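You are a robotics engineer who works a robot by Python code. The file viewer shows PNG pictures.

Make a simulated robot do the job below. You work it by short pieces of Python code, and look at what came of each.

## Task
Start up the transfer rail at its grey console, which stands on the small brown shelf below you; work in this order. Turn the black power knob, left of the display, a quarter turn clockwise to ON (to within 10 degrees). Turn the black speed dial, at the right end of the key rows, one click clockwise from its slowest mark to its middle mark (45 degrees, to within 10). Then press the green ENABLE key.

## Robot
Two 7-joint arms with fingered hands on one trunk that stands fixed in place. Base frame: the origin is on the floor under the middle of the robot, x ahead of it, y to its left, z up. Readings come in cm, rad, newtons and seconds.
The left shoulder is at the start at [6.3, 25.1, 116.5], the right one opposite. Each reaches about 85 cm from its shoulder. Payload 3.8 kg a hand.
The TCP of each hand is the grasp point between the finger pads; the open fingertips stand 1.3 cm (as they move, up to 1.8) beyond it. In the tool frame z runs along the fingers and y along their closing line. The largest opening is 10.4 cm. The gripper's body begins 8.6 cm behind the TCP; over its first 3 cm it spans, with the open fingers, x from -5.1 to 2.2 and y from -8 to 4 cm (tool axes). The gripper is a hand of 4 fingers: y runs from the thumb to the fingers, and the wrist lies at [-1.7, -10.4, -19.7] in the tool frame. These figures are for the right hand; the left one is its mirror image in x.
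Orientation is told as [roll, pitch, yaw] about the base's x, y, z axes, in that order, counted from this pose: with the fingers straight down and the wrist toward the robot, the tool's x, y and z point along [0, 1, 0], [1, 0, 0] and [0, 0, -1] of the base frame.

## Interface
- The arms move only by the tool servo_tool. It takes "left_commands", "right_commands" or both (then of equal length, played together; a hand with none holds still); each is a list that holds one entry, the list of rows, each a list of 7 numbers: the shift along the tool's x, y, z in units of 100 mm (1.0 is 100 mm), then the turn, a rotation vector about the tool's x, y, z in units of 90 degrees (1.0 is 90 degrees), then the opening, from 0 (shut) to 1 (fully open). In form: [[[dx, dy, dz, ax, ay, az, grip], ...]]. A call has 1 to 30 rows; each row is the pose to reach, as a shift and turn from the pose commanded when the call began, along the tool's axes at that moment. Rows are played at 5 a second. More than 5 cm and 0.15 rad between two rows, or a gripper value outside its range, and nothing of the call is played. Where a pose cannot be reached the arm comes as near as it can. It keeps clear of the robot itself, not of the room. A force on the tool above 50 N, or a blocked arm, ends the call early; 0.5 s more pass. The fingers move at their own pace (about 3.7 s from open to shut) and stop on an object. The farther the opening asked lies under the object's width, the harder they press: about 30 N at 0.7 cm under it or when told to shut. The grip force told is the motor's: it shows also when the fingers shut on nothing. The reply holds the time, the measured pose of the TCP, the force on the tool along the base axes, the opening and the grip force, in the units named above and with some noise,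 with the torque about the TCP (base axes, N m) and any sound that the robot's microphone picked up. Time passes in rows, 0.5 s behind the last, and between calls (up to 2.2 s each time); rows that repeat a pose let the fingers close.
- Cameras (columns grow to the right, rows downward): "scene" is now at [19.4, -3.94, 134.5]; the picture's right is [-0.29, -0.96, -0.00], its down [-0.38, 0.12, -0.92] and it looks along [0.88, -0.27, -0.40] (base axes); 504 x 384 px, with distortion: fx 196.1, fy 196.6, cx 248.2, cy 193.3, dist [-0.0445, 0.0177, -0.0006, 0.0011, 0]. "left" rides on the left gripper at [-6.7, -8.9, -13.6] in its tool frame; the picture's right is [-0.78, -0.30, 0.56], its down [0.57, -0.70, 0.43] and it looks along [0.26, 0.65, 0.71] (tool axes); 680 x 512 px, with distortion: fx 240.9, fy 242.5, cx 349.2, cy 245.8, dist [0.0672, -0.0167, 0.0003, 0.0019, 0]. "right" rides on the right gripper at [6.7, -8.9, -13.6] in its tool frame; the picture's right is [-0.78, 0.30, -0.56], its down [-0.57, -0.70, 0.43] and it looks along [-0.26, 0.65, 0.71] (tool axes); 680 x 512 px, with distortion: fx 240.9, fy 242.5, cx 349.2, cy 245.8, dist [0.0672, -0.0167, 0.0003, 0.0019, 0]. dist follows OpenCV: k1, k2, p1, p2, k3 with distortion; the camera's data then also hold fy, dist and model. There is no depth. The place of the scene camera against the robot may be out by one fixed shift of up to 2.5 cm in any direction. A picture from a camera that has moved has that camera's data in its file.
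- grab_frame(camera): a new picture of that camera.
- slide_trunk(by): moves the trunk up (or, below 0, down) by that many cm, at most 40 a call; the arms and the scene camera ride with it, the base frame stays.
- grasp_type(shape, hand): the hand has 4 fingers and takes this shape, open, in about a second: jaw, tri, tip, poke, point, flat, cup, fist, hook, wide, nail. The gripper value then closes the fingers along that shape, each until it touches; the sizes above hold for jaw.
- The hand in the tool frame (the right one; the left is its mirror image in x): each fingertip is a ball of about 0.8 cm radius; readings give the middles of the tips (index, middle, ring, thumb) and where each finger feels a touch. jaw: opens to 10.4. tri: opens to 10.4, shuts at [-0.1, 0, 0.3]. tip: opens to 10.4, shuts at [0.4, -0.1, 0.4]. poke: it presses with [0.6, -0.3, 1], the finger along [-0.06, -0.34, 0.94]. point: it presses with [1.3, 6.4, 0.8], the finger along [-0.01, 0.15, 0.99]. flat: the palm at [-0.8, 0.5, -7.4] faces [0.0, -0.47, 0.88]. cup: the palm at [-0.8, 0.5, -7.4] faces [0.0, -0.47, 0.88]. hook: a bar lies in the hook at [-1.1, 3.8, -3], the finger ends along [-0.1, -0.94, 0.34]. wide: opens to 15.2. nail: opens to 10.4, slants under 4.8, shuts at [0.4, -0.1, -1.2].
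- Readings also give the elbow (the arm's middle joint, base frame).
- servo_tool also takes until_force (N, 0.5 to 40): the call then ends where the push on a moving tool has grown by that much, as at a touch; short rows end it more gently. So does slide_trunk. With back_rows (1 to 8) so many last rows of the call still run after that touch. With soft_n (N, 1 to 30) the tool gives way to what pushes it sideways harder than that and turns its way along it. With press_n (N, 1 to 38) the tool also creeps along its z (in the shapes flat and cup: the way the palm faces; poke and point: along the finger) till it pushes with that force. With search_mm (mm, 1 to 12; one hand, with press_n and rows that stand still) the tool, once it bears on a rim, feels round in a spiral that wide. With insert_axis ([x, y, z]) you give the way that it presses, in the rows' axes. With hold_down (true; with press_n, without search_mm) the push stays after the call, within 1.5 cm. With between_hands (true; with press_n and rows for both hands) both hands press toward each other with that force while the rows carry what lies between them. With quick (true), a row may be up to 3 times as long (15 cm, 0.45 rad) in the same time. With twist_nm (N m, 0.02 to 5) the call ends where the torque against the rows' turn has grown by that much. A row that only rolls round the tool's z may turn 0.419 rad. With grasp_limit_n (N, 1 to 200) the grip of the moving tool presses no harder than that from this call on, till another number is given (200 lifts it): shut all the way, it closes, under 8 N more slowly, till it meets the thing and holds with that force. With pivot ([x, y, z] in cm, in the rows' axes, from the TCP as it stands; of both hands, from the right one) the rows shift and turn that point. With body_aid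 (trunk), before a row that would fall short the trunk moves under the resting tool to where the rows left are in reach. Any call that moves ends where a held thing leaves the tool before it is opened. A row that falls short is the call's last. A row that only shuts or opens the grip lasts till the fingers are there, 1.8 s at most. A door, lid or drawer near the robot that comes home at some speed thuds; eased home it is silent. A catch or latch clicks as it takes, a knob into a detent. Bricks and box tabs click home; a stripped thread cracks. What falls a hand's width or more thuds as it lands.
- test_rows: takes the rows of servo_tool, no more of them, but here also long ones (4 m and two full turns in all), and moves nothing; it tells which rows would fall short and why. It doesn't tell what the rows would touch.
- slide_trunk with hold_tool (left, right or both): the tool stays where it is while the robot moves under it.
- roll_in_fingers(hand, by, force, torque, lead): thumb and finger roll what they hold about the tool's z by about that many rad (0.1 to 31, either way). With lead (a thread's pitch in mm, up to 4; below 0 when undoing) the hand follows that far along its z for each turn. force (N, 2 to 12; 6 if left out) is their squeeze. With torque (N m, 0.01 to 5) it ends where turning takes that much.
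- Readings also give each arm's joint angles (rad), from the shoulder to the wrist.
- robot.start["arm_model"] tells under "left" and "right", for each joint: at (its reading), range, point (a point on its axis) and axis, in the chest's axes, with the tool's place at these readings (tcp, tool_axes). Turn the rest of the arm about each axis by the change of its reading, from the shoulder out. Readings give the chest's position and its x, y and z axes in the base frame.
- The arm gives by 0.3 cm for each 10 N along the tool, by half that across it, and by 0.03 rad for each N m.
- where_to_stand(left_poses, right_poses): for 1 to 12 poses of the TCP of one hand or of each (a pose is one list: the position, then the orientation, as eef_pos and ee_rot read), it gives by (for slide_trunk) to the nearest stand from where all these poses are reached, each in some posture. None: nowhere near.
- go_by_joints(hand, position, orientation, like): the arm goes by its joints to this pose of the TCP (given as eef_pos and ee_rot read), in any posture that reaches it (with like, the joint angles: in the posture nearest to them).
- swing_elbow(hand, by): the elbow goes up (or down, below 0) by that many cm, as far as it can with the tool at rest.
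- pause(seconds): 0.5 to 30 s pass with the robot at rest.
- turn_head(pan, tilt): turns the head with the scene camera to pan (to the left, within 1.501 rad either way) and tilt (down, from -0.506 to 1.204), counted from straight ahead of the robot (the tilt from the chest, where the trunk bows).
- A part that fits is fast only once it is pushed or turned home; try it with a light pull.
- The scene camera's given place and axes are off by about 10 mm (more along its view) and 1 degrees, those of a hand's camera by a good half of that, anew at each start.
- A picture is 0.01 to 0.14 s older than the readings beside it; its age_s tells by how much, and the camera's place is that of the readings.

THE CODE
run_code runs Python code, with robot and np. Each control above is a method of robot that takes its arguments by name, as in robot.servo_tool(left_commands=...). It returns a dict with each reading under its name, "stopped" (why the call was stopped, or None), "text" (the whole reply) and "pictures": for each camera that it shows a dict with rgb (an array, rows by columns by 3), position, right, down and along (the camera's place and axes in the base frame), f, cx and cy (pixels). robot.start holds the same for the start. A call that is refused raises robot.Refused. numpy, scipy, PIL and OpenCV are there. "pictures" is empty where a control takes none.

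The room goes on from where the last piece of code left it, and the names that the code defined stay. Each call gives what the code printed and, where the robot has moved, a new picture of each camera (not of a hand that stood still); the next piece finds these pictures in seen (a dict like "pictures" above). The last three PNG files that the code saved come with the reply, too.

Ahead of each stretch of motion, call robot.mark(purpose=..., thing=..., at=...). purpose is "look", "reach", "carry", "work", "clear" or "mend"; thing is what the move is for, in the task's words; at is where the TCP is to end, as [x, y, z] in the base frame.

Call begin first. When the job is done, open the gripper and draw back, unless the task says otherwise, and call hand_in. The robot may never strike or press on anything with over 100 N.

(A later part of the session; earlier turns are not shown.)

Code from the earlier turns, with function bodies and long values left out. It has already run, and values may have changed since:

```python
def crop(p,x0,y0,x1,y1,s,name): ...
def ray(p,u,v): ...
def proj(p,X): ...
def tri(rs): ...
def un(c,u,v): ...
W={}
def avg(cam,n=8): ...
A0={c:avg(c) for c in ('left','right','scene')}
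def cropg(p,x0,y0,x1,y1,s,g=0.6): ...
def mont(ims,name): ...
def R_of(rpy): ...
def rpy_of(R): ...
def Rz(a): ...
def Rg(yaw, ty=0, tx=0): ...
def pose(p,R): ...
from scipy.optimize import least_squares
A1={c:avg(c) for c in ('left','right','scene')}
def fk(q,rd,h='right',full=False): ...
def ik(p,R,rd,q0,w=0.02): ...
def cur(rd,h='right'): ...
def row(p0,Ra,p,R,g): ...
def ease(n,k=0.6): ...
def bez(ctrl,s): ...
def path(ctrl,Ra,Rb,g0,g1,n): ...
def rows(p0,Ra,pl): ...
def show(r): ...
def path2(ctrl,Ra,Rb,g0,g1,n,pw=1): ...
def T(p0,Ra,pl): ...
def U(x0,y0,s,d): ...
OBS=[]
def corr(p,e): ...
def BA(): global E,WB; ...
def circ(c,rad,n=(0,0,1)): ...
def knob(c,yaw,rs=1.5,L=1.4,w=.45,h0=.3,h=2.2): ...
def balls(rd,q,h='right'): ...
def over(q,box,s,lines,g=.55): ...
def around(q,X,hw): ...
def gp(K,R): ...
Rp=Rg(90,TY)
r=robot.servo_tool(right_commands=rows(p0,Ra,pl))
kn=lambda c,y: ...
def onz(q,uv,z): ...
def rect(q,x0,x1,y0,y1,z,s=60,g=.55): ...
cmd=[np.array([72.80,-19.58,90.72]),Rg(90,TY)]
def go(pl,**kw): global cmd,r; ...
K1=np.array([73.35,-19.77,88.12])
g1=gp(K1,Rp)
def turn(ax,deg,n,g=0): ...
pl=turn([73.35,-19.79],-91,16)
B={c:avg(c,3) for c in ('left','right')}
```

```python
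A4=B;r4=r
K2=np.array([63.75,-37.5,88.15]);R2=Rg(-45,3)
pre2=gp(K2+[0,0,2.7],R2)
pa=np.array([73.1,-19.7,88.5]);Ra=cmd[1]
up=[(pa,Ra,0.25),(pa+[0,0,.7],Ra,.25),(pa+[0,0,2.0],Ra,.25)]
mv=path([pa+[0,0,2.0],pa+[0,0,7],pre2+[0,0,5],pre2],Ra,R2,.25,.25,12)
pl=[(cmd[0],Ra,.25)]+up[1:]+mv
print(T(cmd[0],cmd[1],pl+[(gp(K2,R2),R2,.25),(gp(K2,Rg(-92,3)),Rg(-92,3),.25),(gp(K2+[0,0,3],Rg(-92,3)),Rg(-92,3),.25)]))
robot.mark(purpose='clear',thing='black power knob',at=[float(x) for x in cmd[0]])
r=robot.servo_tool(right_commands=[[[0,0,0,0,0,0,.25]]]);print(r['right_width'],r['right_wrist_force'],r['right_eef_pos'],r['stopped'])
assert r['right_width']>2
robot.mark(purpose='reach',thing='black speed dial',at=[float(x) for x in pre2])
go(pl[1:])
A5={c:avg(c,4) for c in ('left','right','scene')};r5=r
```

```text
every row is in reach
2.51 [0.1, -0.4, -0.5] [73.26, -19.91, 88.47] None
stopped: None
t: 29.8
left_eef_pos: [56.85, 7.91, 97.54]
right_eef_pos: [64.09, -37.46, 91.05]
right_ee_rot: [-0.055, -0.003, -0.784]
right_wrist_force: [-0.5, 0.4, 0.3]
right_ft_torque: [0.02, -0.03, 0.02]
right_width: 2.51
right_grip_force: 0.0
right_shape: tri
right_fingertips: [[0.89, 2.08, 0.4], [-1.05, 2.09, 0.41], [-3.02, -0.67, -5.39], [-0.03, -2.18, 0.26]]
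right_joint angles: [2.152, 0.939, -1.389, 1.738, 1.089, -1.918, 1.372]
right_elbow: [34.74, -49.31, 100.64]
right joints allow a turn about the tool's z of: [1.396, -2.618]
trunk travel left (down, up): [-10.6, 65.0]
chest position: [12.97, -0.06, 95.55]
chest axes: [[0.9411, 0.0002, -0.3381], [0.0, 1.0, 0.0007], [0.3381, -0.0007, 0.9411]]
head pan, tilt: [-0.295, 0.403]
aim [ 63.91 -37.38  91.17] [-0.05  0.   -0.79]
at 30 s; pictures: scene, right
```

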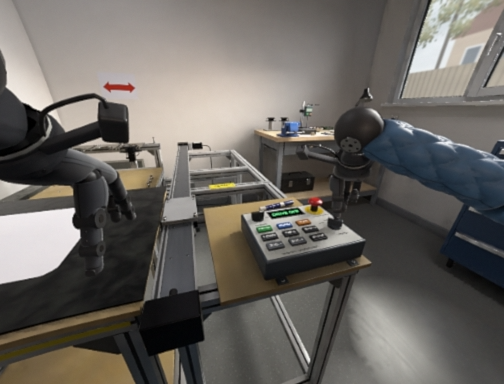

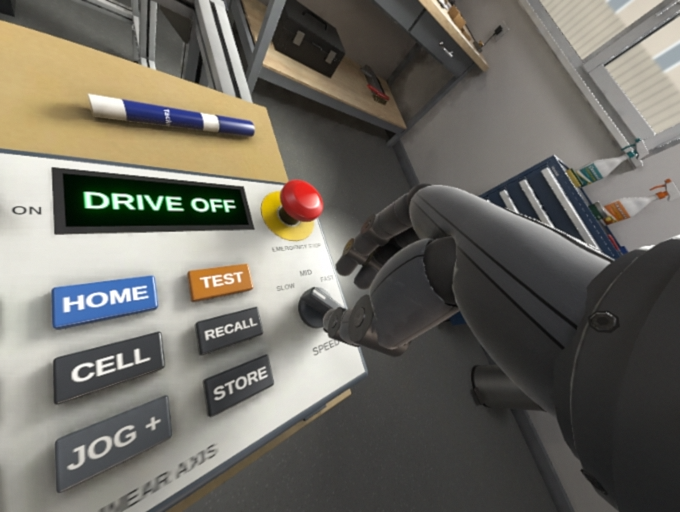

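```python
cropg(A5['right'],30,150,380,400,4,.7).save('a.png')
cropg(A4['right'],250,220,500,470,5,.7).save('b.png')
```

```text
at 30 s; pictures: a.png, b.png
```

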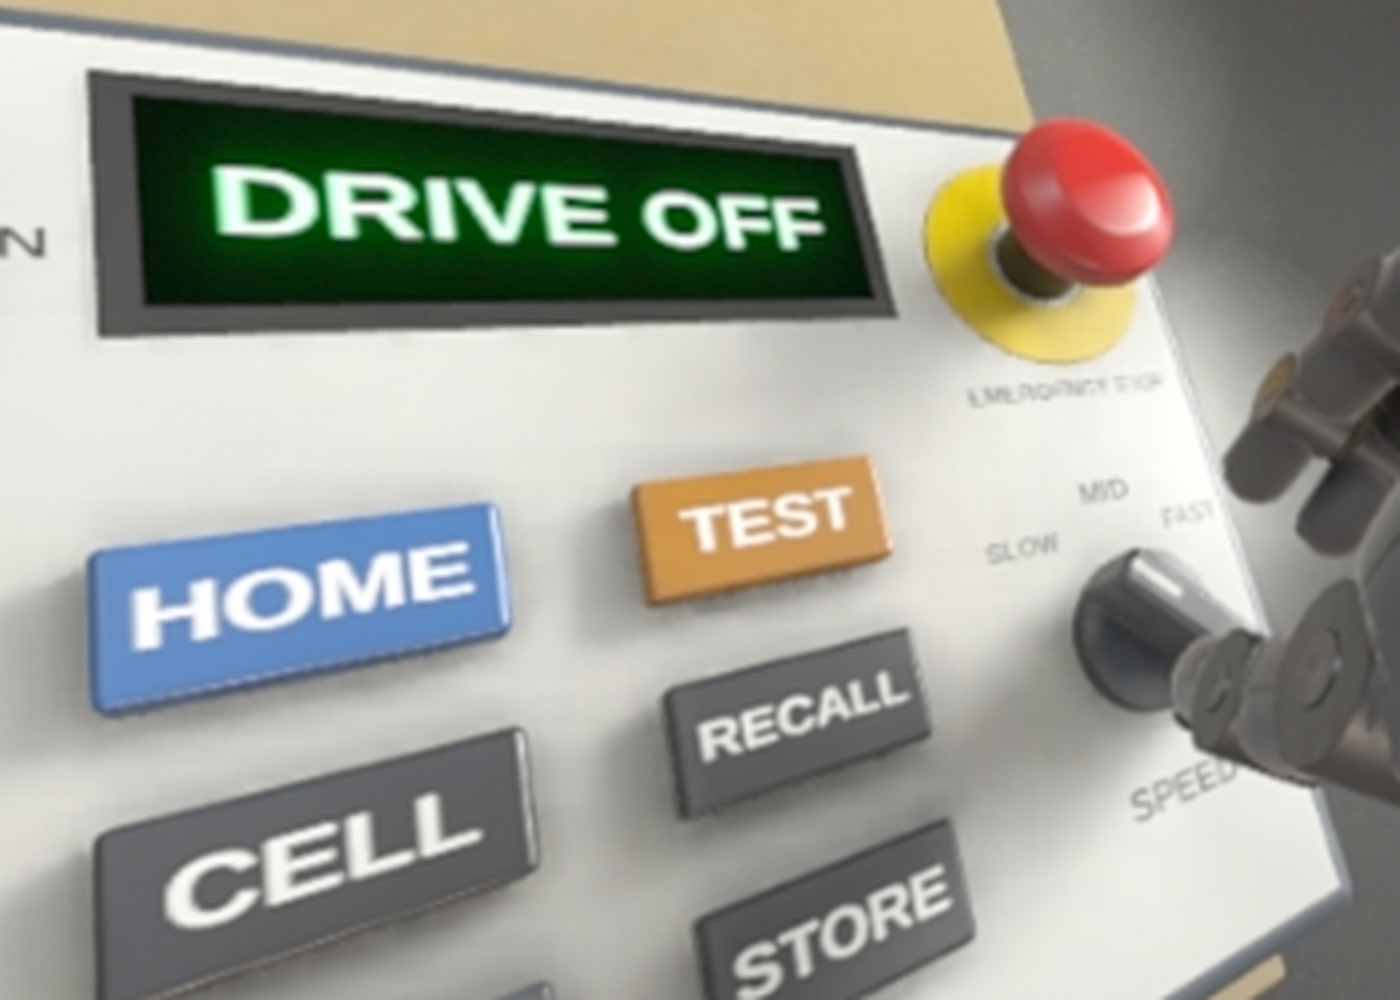

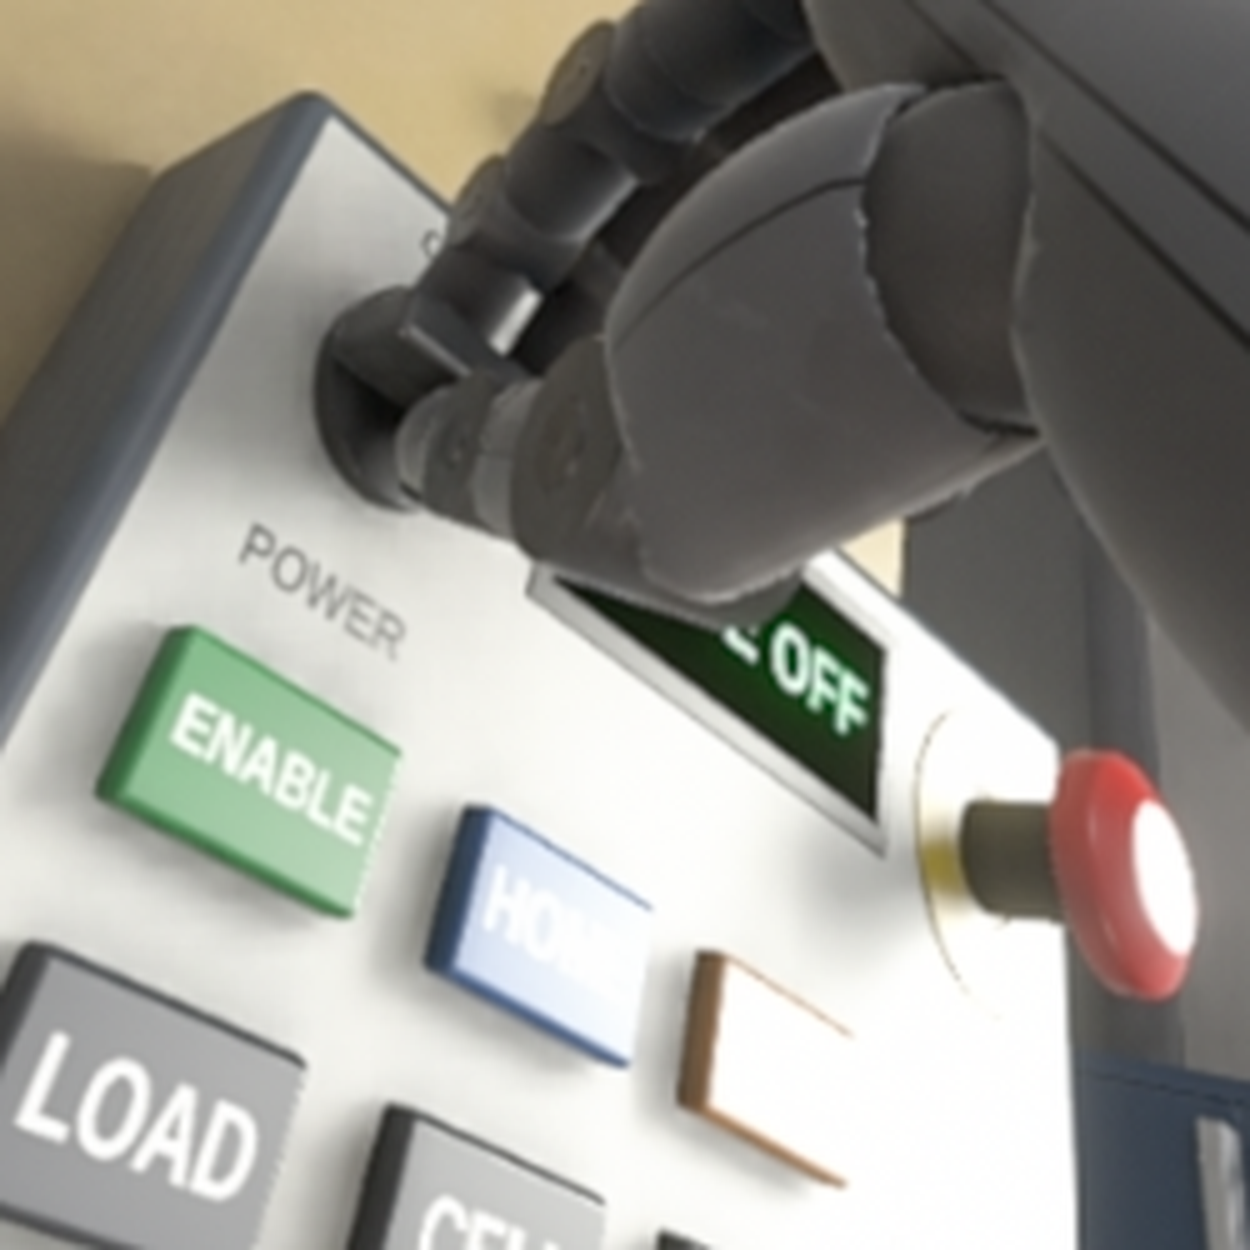

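```python
OBS.append(('right',A4['right'],U(250,220,5,{'BL':(334,112),'dBL':(525,591),'dBR':(887,861),'enable':(277,773)})))
OBS.append(('right',A5['right'],U(30,150,4,{'dTL':(87,69),'dBL':(99,337),'dTR':(853,146),'dBR':(898,317),'FR':(1339,886),'home':(316,597),'test':(768,519),'spdtip':(1158,577)})))
OBS[4][2].update(U(310,138,12,{'spdtip':(330,170)}))
OBS[0][2].update(U(260,200,12,{'spdtip':(325,243)}))
W['spdtip']=np.array([64.6,-36.7,88.6])
PRI={'pwrtip':([74.1,-19.81,88.75],[.08,.06,.2]),'BL':([0,0,86.5],[1e4,1e4,.1])}
def BA():
    global E,WB,PE
    names=sorted({k for o in OBS for k in o[2]});ci={'right':0,'left':1,'scene':2};n=len(OBS)
    def f(x):
        e=x[:18].reshape(3,6);pe=x[18:18+6*n].reshape(n,6);X=dict(zip(names,x[18+6*n:].reshape(-1,3)));res=[]
        for j,(c,p,d) in enumerate(OBS):
            q=corr(p,e[ci[c]]+pe[j]);res.append(((proj(q,np.array([X[k] for k in d]))-np.array(list(d.values())))/0.5).ravel())
        res+= [e[0]/[.5,.5,.7,.5,.5,.5],e[1]/[.5,.5,.7,.5,.5,.5],e[2]/[1.5,1.5,1.5,1,1,1],(pe/[.04,.04,.04,.08,.08,.08]).ravel()]
        res+=[(X[k]-m)/s for k,(m,s) in PRI.items()]
        return np.concatenate(res)
    s=least_squares(f,np.r_[np.zeros(18+6*n),np.array([W[k] for k in names]).ravel()],loss='soft_l1')
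    sd=np.sqrt(np.diag(np.linalg.inv(s.jac.T@s.jac)))
    E=dict(zip(ci,s.x[:18].reshape(3,6)));WB=dict(zip(names,s.x[18+6*n:].reshape(-1,3)));PE=s.x[18:18+6*n].reshape(n,6)
    print(E,'rms',np.sqrt(np.mean(s.fun**2)),np.abs(s.fun).max())
    for k,d in zip(names,sd[18+6*n:].reshape(-1,3)):print(k,WB[k],d)
BA()
kn=lambda c,y:knob(c,y,1.68,1.55,.42,.35,2.2)
k2=np.r_[WB['spdtip'][:2]-1.1*np.array([.707,.707]),WB['dBR'][2]];print(k2)
kc=np.array([WB['pwrtip'][0]-1.1,WB['pwrtip'][1],WB['BL'][2]])
ims=[]
for c,p,hw,s in (('right',A5['right'],30,8),('right',A1['right'],20,12),('right',A0['right'],20,12)):
    q=corr(p,E[c]);ims.append(over(q,around(q,k2+[0,0,1],hw),s,kn(k2,45)))
mont(ims,'a.png')
ims=[]
for c,p,hw,s in (('left',A5['left'],30,10),('scene',A5['scene'],15,20)):
    q=corr(p,E[c]);ims.append(over(q,around(q,kc+[0,0,1],hw),s,kn(kc,-90)))
mont(ims,'b.png')
```

```text
{'right': array([ 0.09,  0.03, -0.5 , -0.11,  0.38,  0.08]), 'left': array([ 0.06, -0.08,  0.09,  0.26,  0.58,  0.81]), 'scene': array([ 0.52, -1.31, -0.29, -0.37, -0.15, -0.16])} rms 0.6585701707506558 3.222596882257392
BL [ 76.39 -16.68  86.51] [0.07 0.06 0.09]
FL [ 57.63 -16.62  86.4 ] [0.05 0.05 0.11]
FR [ 57.64 -40.42  86.37] [0.08 0.1  0.16]
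dBL [ 71.63 -23.41  86.54] [0.05 0.04 0.1 ]
dBR [ 71.58 -33.64  86.63] [0.07 0.07 0.12]
dTL [ 75.72 -23.43  86.56] [0.07 0.05 0.11]
dTR [ 75.61 -33.65  86.59] [0.11 0.07 0.14]
enable [ 67.59 -19.8   87.03] [0.05 0.04 0.1 ]
home [ 67.58 -25.16  86.99] [0.05 0.04 0.11]
jog+ [ 61.14 -25.08  86.82] [0.08 0.08 0.17]
jog- [ 61.02 -19.72  86.98] [0.08 0.07 0.16]
pwrtip [ 74.07 -19.86  88.75] [0.06 0.05 0.1 ]
shelfBL [92.89 -6.84 81.29] [0.28 0.13 0.27]
shelfBR [ 92.54 -41.9   81.65] [0.24 0.13 0.2 ]
shelfFL [55.27 -6.57 80.82] [0.09 0.08 0.21]
spdtip [ 64.8  -36.56  88.66] [0.07 0.07 0.13]
test [ 67.61 -30.46  87.07] [0.07 0.05 0.13]
[ 64.02 -37.34  86.63]
at 30 s; pictures: a.png, b.png
```

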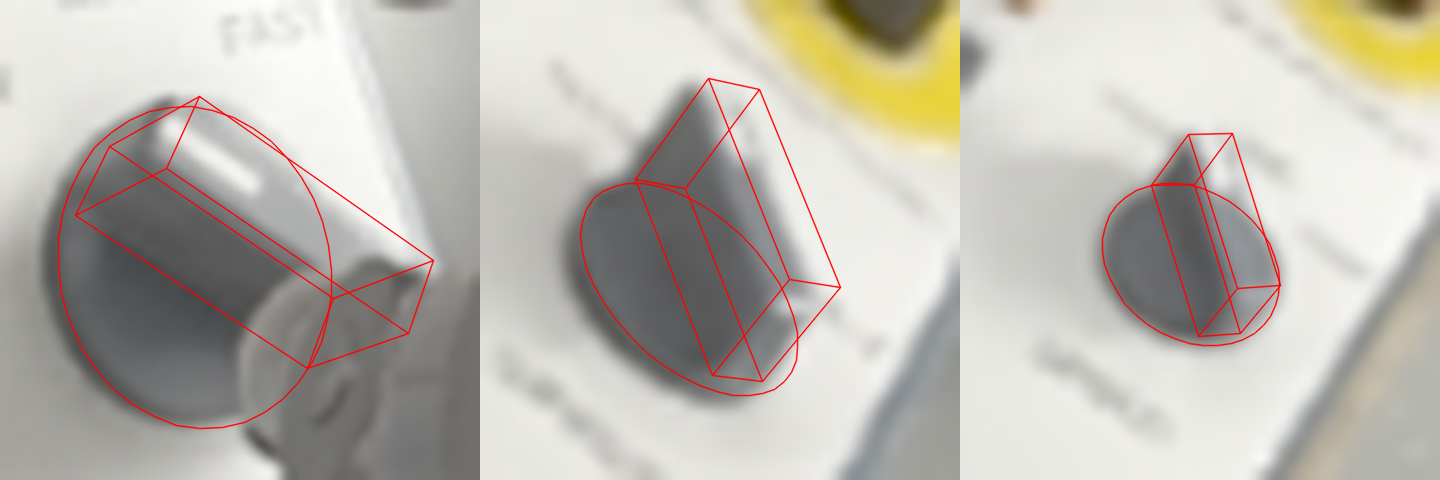

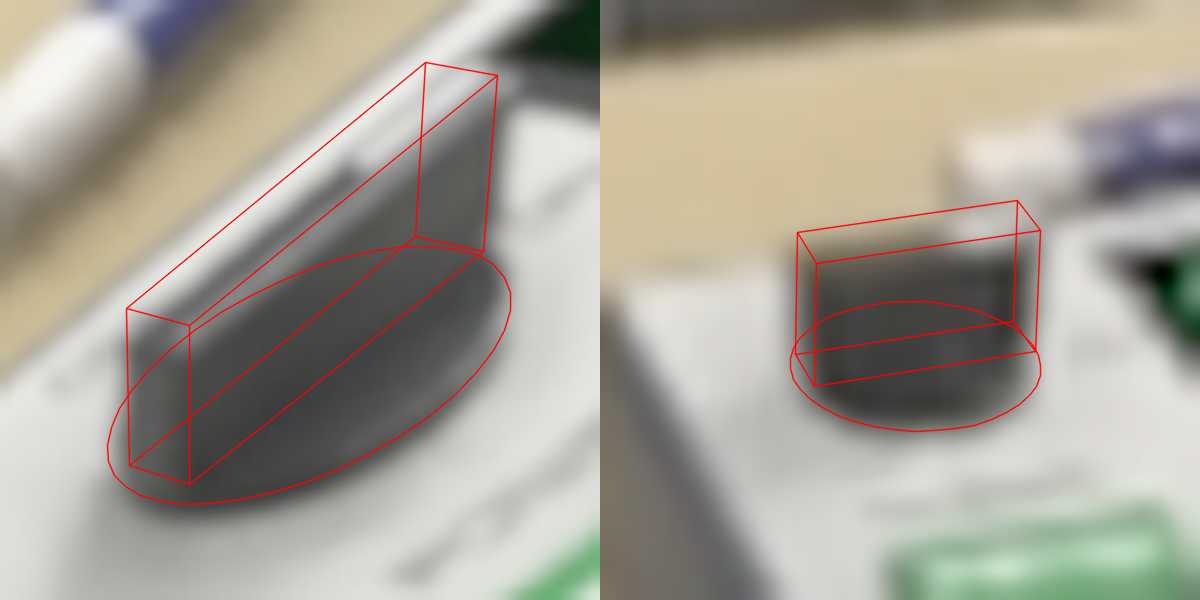

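```python
K2=np.array([63.97,-37.28,88.12]);g2=gp(K2,R2)
cmd=[np.array([64.07,-37.45,91.06]),R2]
robot.mark(purpose='reach',thing='black speed dial',at=[float(x) for x in g2])
go(path([cmd[0],g2+[0,0,1.3],g2],R2,R2,.25,.25,6),until_force=4)
if not r['stopped'] and 'right_touch' not in r['text']:
    go([(g2,R2,0)]*2,grasp_limit_n=15)
```

```text
stopped: None
t: 31.5
left_eef_pos: [56.96, 7.91, 97.54]
right_eef_pos: [64.13, -37.14, 88.62]
right_ee_rot: [-0.055, -0.005, -0.784]
right_wrist_force: [0.4, -0.2, 0.5]
right_ft_torque: [0.01, 0.02, -0.02]
right_width: 2.51
right_grip_force: 0.1
right_shape: tri
right_fingertips: [[0.89, 2.08, 0.4], [-1.05, 2.09, 0.41], [-3.02, -0.67, -5.39], [-0.03, -2.18, 0.26]]
right_joint angles: [2.101, 0.955, -1.398, 1.78, 1.066, -1.888, 1.412]
right_elbow: [34.75, -49.74, 99.52]
right joints allow a turn about the tool's z of: [1.571, -2.618]
trunk travel left (down, up): [-10.6, 65.0]
chest position: [13.02, -0.0, 95.45]
chest axes: [[0.9411, 0.0003, -0.338], [0.0, 1.0, 0.0008], [0.338, -0.0008, 0.9411]]
head pan, tilt: [-0.295, 0.403]
aim [ 64.13 -37.16  88.44] [-0.05  0.   -0.79]
stopped: None
t: 33.2
left_eef_pos: [56.98, 7.89, 97.54]
right_eef_pos: [64.13, -37.19, 88.64]
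right_ee_rot: [-0.051, -0.005, -0.785]
right_wrist_force: [3.5, -1.9, 0.4]
right_mean force: [1.81, -1.45, 0.31]
right_ft_torque: [0.0, -0.05, 0.03]
right_width: 0.16
right_grip_force: 14.9
right_shape: tri
right_fingertips: [[0.72, 0.85, 0.48], [-1.09, 0.98, 0.43], [-3.05, -0.7, -6.01], [-0.02, -1.16, 0.23]]
right_touch: [[0.73, 0.41, 0.53], [-1.11, 0.4, 0.43], -, [0.03, -0.48, 0.3]]
right_joint angles: [2.101, 0.955, -1.398, 1.778, 1.063, -1.888, 1.412]
right_elbow: [35.17, -49.72, 99.65]
right joints allow a turn about the tool's z of: [1.571, -2.618]
trunk travel left (down, up): [-10.6, 65.0]
chest position: [13.06, -0.02, 95.45]
chest axes: [[0.941, 0.0004, -0.3385], [0.0, 1.0, 0.0011], [0.3385, -0.001, 0.941]]
head pan, tilt: [-0.295, 0.403]
aim [ 64.13 -37.16  88.44] [-0.05  0.   -0.79]
at 33 s; pictures: scene, right
```

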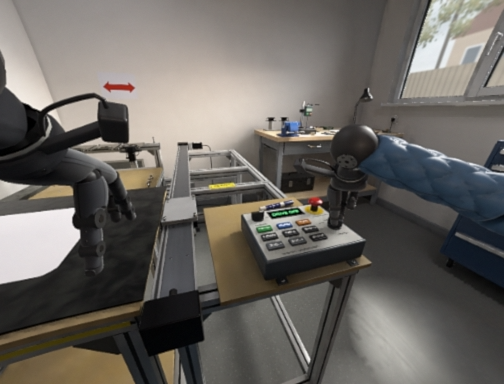

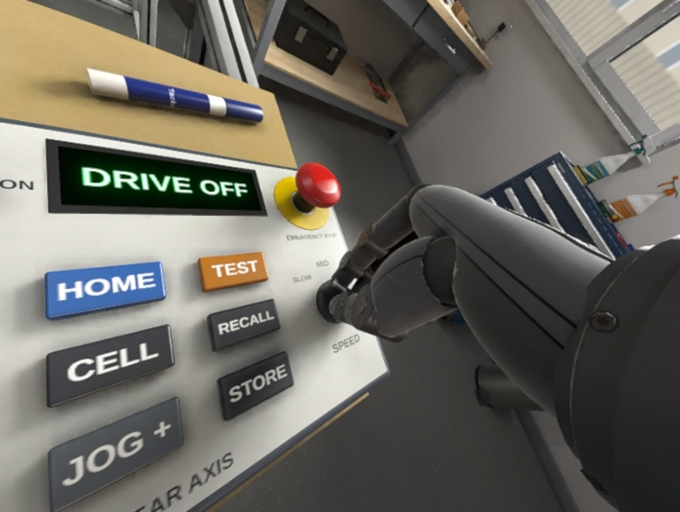

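```python
pl=turn([63.97,-37.29],-45.5,9)
print(T(cmd[0],cmd[1],pl))
robot.mark(purpose='work',thing='black speed dial',at=[float(x) for x in pl[-1][0]])
go(pl,twist_nm=0.6)
A6={c:avg(c,3) for c in ('scene','right')};r6=r
k2=np.array([63.97,-37.28,86.5])
q=corr(A6['right'],E['right']);over(q,around(q,k2+[0,0,1],45),9,kn(k2,0)).save('a.png')
```

```text
every row is in reach
stopped: None
t: 35.3
left_eef_pos: [56.98, 7.93, 97.52]
right_eef_pos: [64.17, -37.38, 88.55]
right_ee_rot: [-0.052, -0.001, -1.578]
right_wrist_force: [1.4, -2.0, -0.2]
right_ft_torque: [-0.06, -0.03, 0.0]
right_width: 0.28
right_grip_force: 15.1
right_shape: tri
right_fingertips: [[0.72, 0.85, 0.48], [-1.09, 0.98, 0.43], [-2.95, -0.43, -6.41], [0.06, -1.12, 0.21]]
right_touch: [[0.87, 0.34, 0.52], [-1.2, 0.43, 0.42], -, [-0.02, -0.44, 0.16]]
right_joint angles: [2.416, 0.695, -1.934, 1.447, 1.44, -2.019, 2.124]
right_elbow: [38.13, -43.32, 106.9]
right joints allow a turn about the tool's z of: [0.698, -3.491]
trunk travel left (down, up): [-10.6, 65.0]
chest position: [13.06, -0.0, 95.43]
chest axes: [[0.9409, 0.0002, -0.3387], [0.0, 1.0, 0.0008], [0.3387, -0.0007, 0.9409]]
head pan, tilt: [-0.295, 0.403]
heard: click
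aim [ 64.17 -37.31  88.44] [-0.05  0.   -1.58]
at 35 s; pictures: scene, right, a.png
```

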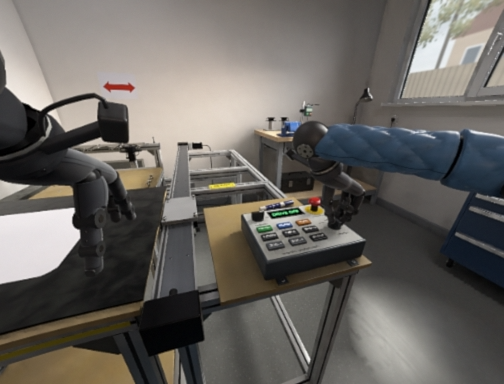

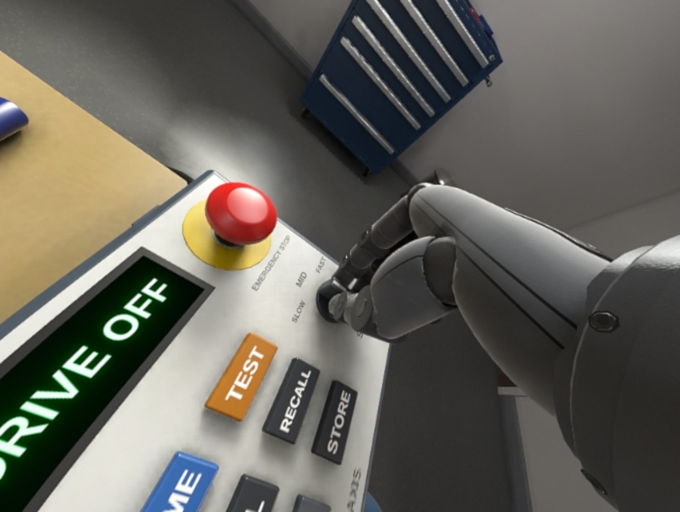

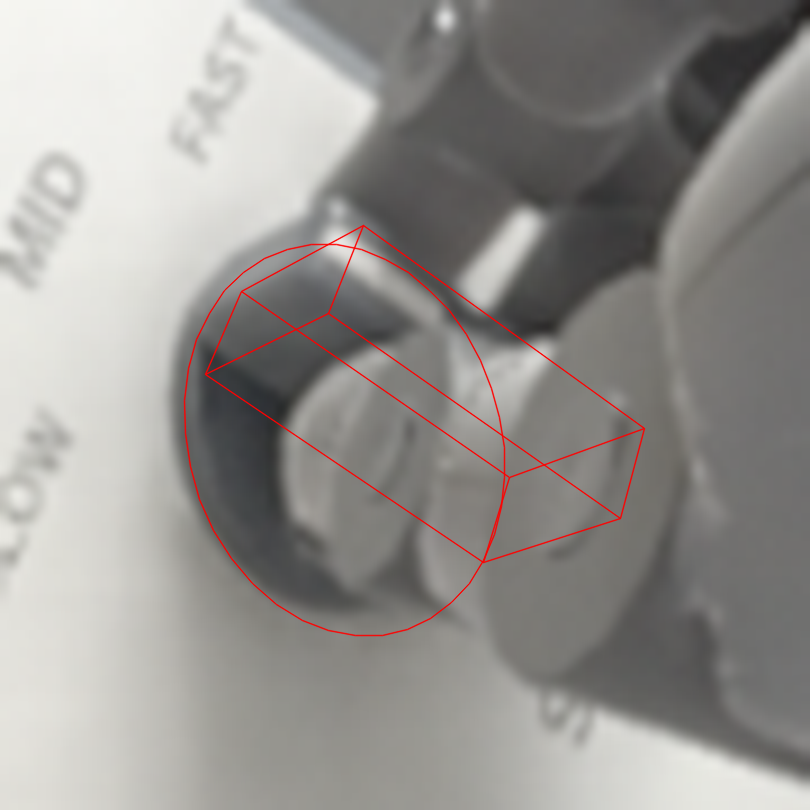

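```python
KE=np.array([67.6,-19.8,87.03]);R3=Rg(-15,0,15);PP=np.array([.6,-.3,1.])
pre3=KE+[0,0,5]-R3@PP
pa,Ra=cmd
pl=[(pa+[0,0,.7],Ra,.25),(pa+[0,0,2.0],Ra,.25)]+path([pa+[0,0,2.0],pa+[0,0,7],pre3+[0,-3,3],pre3],Ra,R3,.25,.25,14)
t=T(cmd[0],cmd[1],pl+[(pre3-[0,0,5.5],R3,.25)]);print(t)
assert 'every' in t
robot.mark(purpose='clear',thing='black speed dial',at=[float(x) for x in cmd[0]])
r=robot.servo_tool(right_commands=[[[0,0,0,0,0,0,.25]]]);print(r['right_width'],r['right_wrist_force'],r['right_eef_pos'],r['stopped'],r.get('heard'))
assert r['right_width']>2
robot.mark(purpose='reach',thing='green ENABLE key',at=[float(x) for x in pre3])
go(pl)
if not r['stopped']:
    r=robot.grasp_type(shape='poke',hand='right');show(r)
A7={c:avg(c,4) for c in ('left','right','scene')};r7=r
ims=[]
for c,p,hw,s in (('right',A7['right'],30,10),('scene',A7['scene'],15,20)):
    q=corr(p,E[c]);ims.append(over(q,around(q,k2+[0,0,1],hw),s,kn(k2,0)))
mont(ims,'a.png')
```

```text
every row is in reach
2.71 [-0.1, 0.5, 0.3] [64.05, -37.4, 88.54] None None
stopped: None
t: 40.5
left_eef_pos: [56.96, 7.96, 97.54]
right_eef_pos: [67.35, -20.35, 93.18]
right_ee_rot: [-0.004, -0.264, -0.26]
right_wrist_force: [-0.2, -1.4, -0.4]
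right_ft_torque: [-0.05, -0.02, 0.02]
right_width: 2.71
right_grip_force: 0.0
right_shape: tri
right_fingertips: [[0.93, 2.03, 0.37], [-1.08, 2.06, 0.39], [-3.0, -0.67, -5.42], [-0.03, -2.21, 0.34]]
right_joint angles: [2.538, 0.698, -1.885, 1.909, 1.138, -1.395, 1.492]
right_elbow: [36.41, -43.73, 109.83]
right joints allow a turn about the tool's z of: [2.269, -2.967]
trunk travel left (down, up): [-10.6, 65.0]
chest position: [13.0, 0.05, 95.48]
chest axes: [[0.9412, 0.0001, -0.3377], [0.0, 1.0, 0.0003], [0.3377, -0.0003, 0.9412]]
head pan, tilt: [-0.295, 0.403]
aim [ 67.47 -20.39  93.07] [-0.   -0.26 -0.26]
stopped: None
t: 42.1
left_eef_pos: [56.96, 7.96, 97.54]
right_eef_pos: [67.35, -20.37, 93.18]
right_ee_rot: [-0.001, -0.262, -0.258]
right_wrist_force: [0.9, -0.4, -0.4]
right_ft_torque: [0.0, -0.04, 0.05]
right_width: 0.0
right_grip_force: 0.0
right_shape: poke
right_fingertips: [[0.59, -0.78, 0.13], [-1.03, -0.32, -4.02], [-3.02, -0.66, -4.97], [1.8, 0.26, -3.3]]
right_joint angles: [2.538, 0.7, -1.885, 1.908, 1.14, -1.395, 1.491]
right_elbow: [36.69, -43.68, 110.05]
trunk travel left (down, up): [-10.6, 65.0]
chest position: [13.0, 0.04, 95.48]
chest axes: [[0.9412, 0.0001, -0.3377], [0.0, 1.0, 0.0004], [0.3377, -0.0004, 0.9412]]
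head pan, tilt: [-0.295, 0.403]
at 42 s; pictures: scene, right, a.png
```

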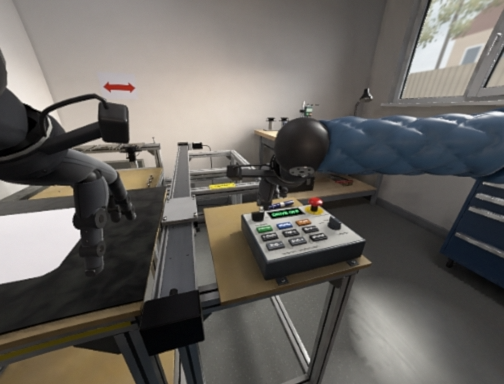

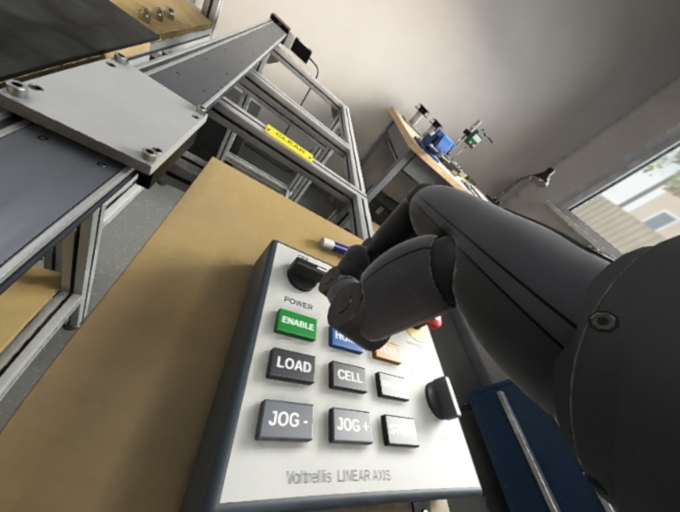

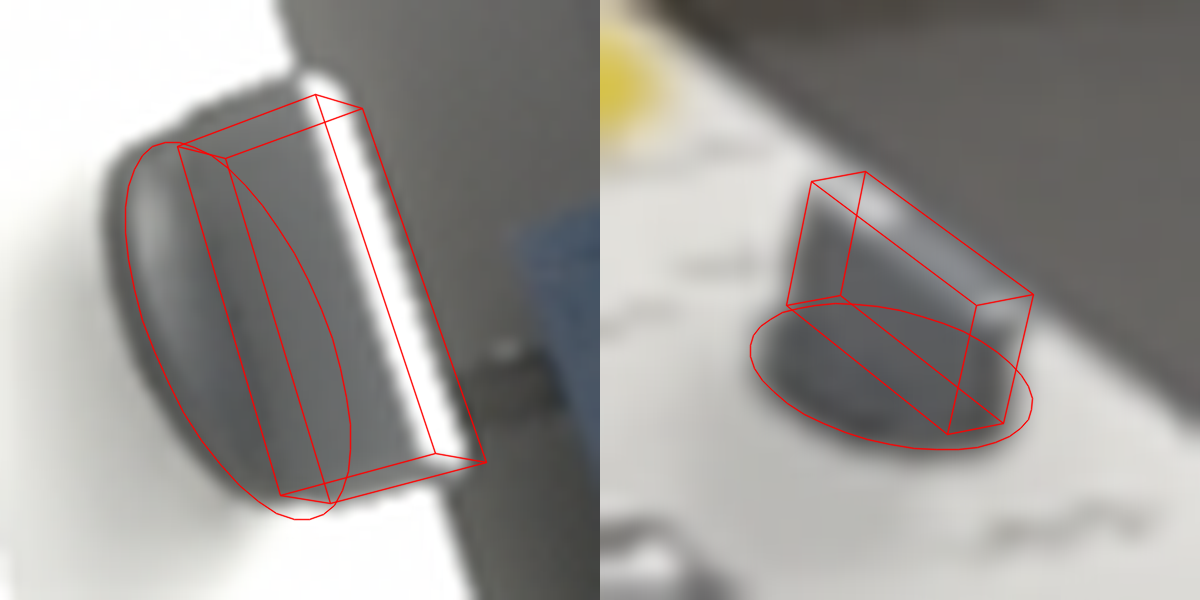

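```python
cmd=[np.array([67.38,-20.37,93.14]),R3]
t0=KE+[0.2,0,0]-R3@PP
hs=[4.5,3.6,2.6,1.7,1.0,.6,.35,.15,0,-.12,-.24,-.36,-.48,-.6,-.72,-.84]+[0,1.5,3.0,4.0]
pl=[(np.r_[t0[:2]+(cmd[0]-t0)[:2]*max(0,(h-1)/4.1)*(i<8),t0[2]+h],R3,1) for i,h in enumerate(hs)]
robot.mark(purpose='work',thing='green ENABLE key',at=[float(x) for x in t0])
go(pl,until_force=7,back_rows=4)
A8={c:avg(c,2) for c in ('left','right','scene')}
mont([cropg(A8['scene'],235,185,365,285,6,.7),cropg(A8['left'],490,0,680,150,4,.7)],'a.png')
```

```text
stopped: None
t: 47.7
left_eef_pos: [56.96, 7.96, 97.55]
right_eef_pos: [67.73, -20.3, 91.72]
right_ee_rot: [0.003, -0.265, -0.26]
right_wrist_force: [0.8, 0.1, -0.4]
right_ft_torque: [-0.01, -0.04, -0.02]
right_width: 0.0
right_grip_force: 0.0
right_shape: poke
right_fingertips: [[0.64, -0.05, 0.28], [-1.1, -0.45, -4.63], [-3.06, -0.66, -5.42], [0.68, -0.41, -3.96]]
right_joint angles: [2.496, 0.703, -1.881, 1.918, 1.096, -1.389, 1.515]
right_elbow: [36.93, -43.75, 108.71]
right joints allow a turn about the tool's z of: [2.269, -2.967]
a touch in row 17; it went on from row 18
trunk travel left (down, up): [-10.7, 64.9]
chest position: [12.95, -0.02, 95.51]
chest axes: [[0.9415, 0.0001, -0.3371], [0.0, 1.0, 0.0003], [0.3371, -0.0003, 0.9415]]
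head pan, tilt: [-0.295, 0.403]
heard: click
aim [ 67.67 -20.39  92.07] [ 0.   -0.26 -0.26]
at 48 s; pictures: scene, right, a.png
```

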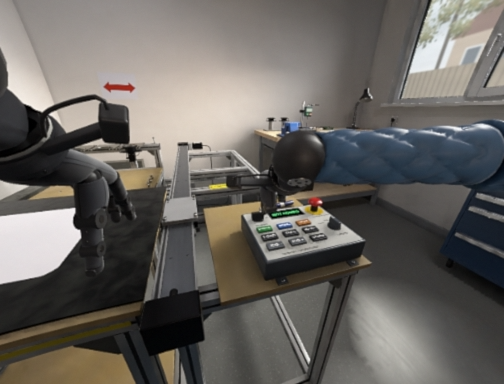

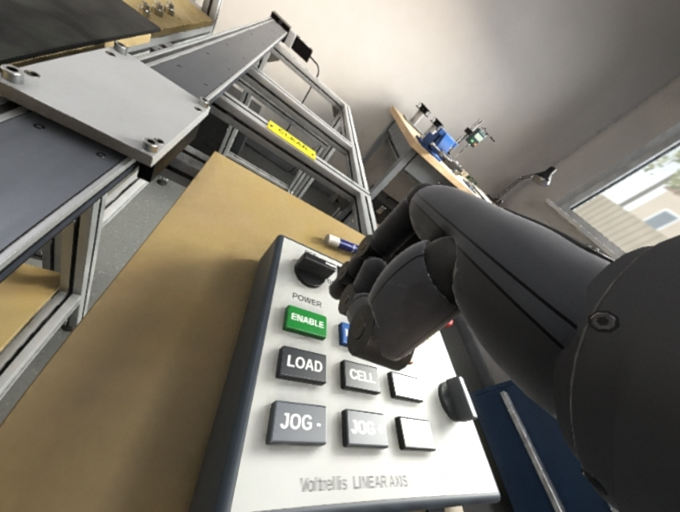

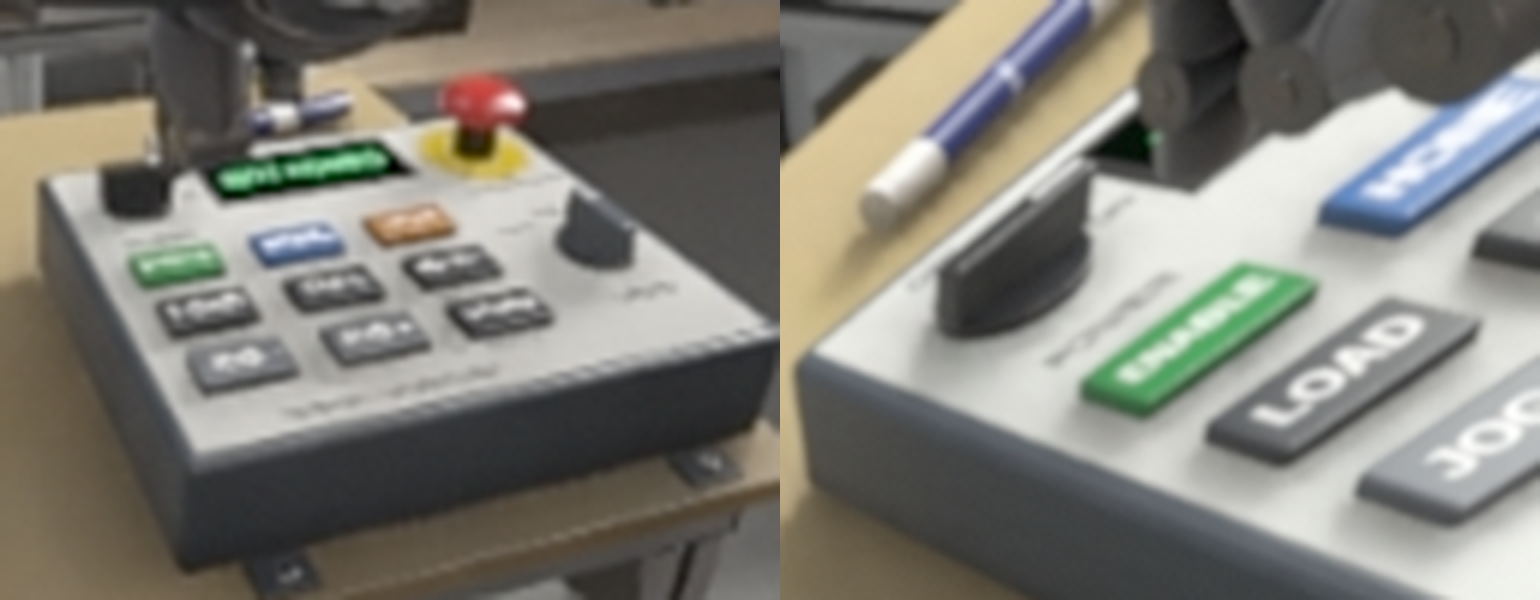

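```python
cmd=list(cur(r));end=np.array([58,-27,102.])
pl=path([cmd[0],cmd[0]+[-1,0,6],end],cmd[1],R3,1,1,8)
t=T(cmd[0],cmd[1],pl);print(t);assert 'every' in t
robot.mark(purpose='clear',thing='green ENABLE key',at=[float(x) for x in end])
go(pl)
r=robot.grasp_type(shape='jaw',hand='right');print(r['right_width'],r['stopped'])
A9={c:avg(c,4) for c in ('left','right','scene')}
q=corr(A9['right'],E['right'])
mont([rect(q,57,78,-41,-16,86.5,28,.7),rect(q,57,78,-41,-16,88.7,28,.55)],'a.png')
ql=corr(A9['left'],E['left'])
mont([over(q,around(q,kc+[0,0,1],22),11,kn(kc,-90)),over(q,around(q,k2+[0,0,1],22),11,kn(k2,0)),cropg(A9['left'],520,0,680,120,4,.7)],'b.png')
```

```text
every row is in reach
stopped: None
t: 49.8
left_eef_pos: [56.97, 7.93, 97.54]
right_eef_pos: [58.02, -26.95, 102.09]
right_ee_rot: [-0.003, -0.266, -0.26]
right_wrist_force: [-0.7, 0.1, -0.8]
right_ft_torque: [0.0, -0.01, 0.01]
right_width: 0.0
right_grip_force: 0.1
right_shape: poke
right_fingertips: [[0.64, -0.05, 0.28], [-1.1, -0.45, -4.63], [-3.06, -0.66, -5.42], [0.68, -0.41, -3.96]]
right_joint angles: [2.663, 0.969, -1.634, 2.082, 1.318, -1.641, 1.288]
right_elbow: [29.7, -49.94, 108.96]
right joints allow a turn about the tool's z of: [2.269, -3.316]
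trunk travel left (down, up): [-10.7, 64.9]
chest position: [12.9, -0.06, 95.54]
chest axes: [[0.9417, 0.0003, -0.3364], [-0.0001, 1.0, 0.0007], [0.3364, -0.0006, 0.9417]]
head pan, tilt: [-0.295, 0.403]
aim [ 58. -27. 102.] [ 0.   -0.26 -0.26]
9.35 None
at 54 s; pictures: scene, right, a.png, b.png
```

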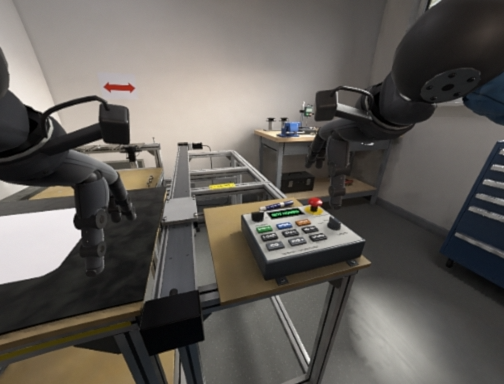

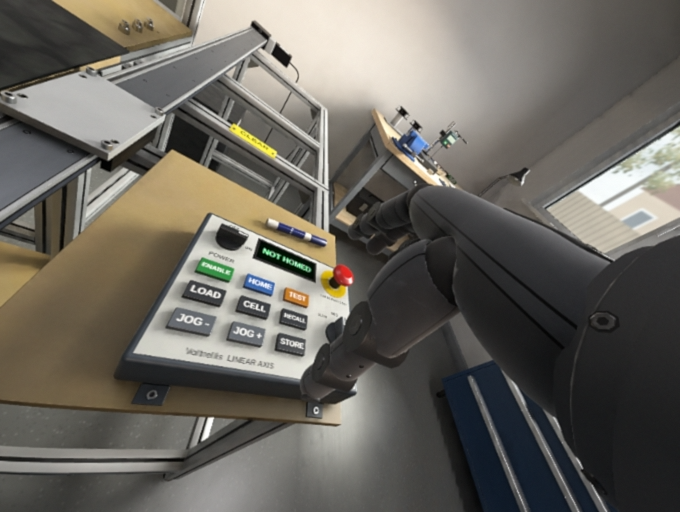

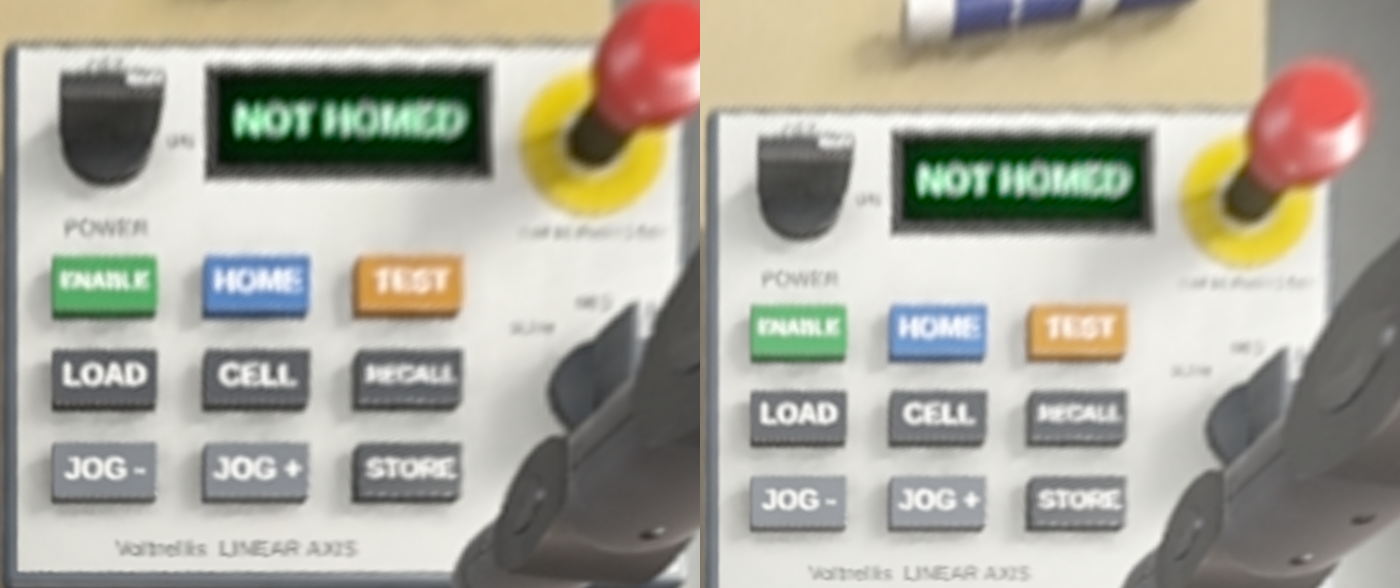

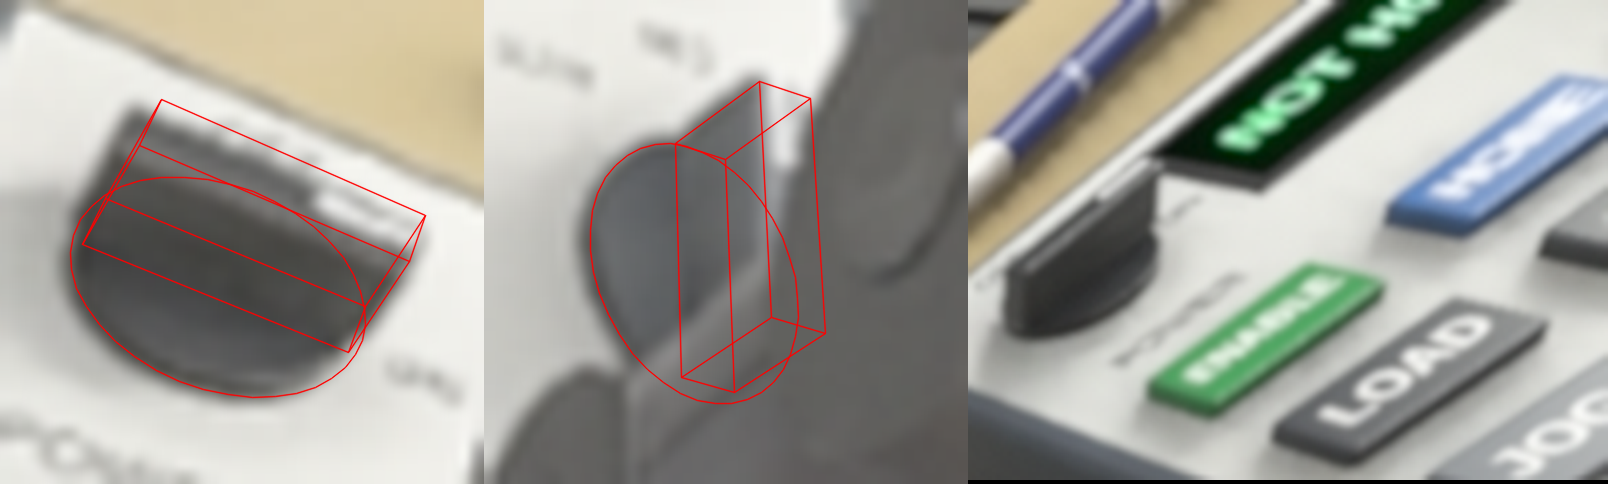

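Request:
hand_in()

```text
Handed in.
```

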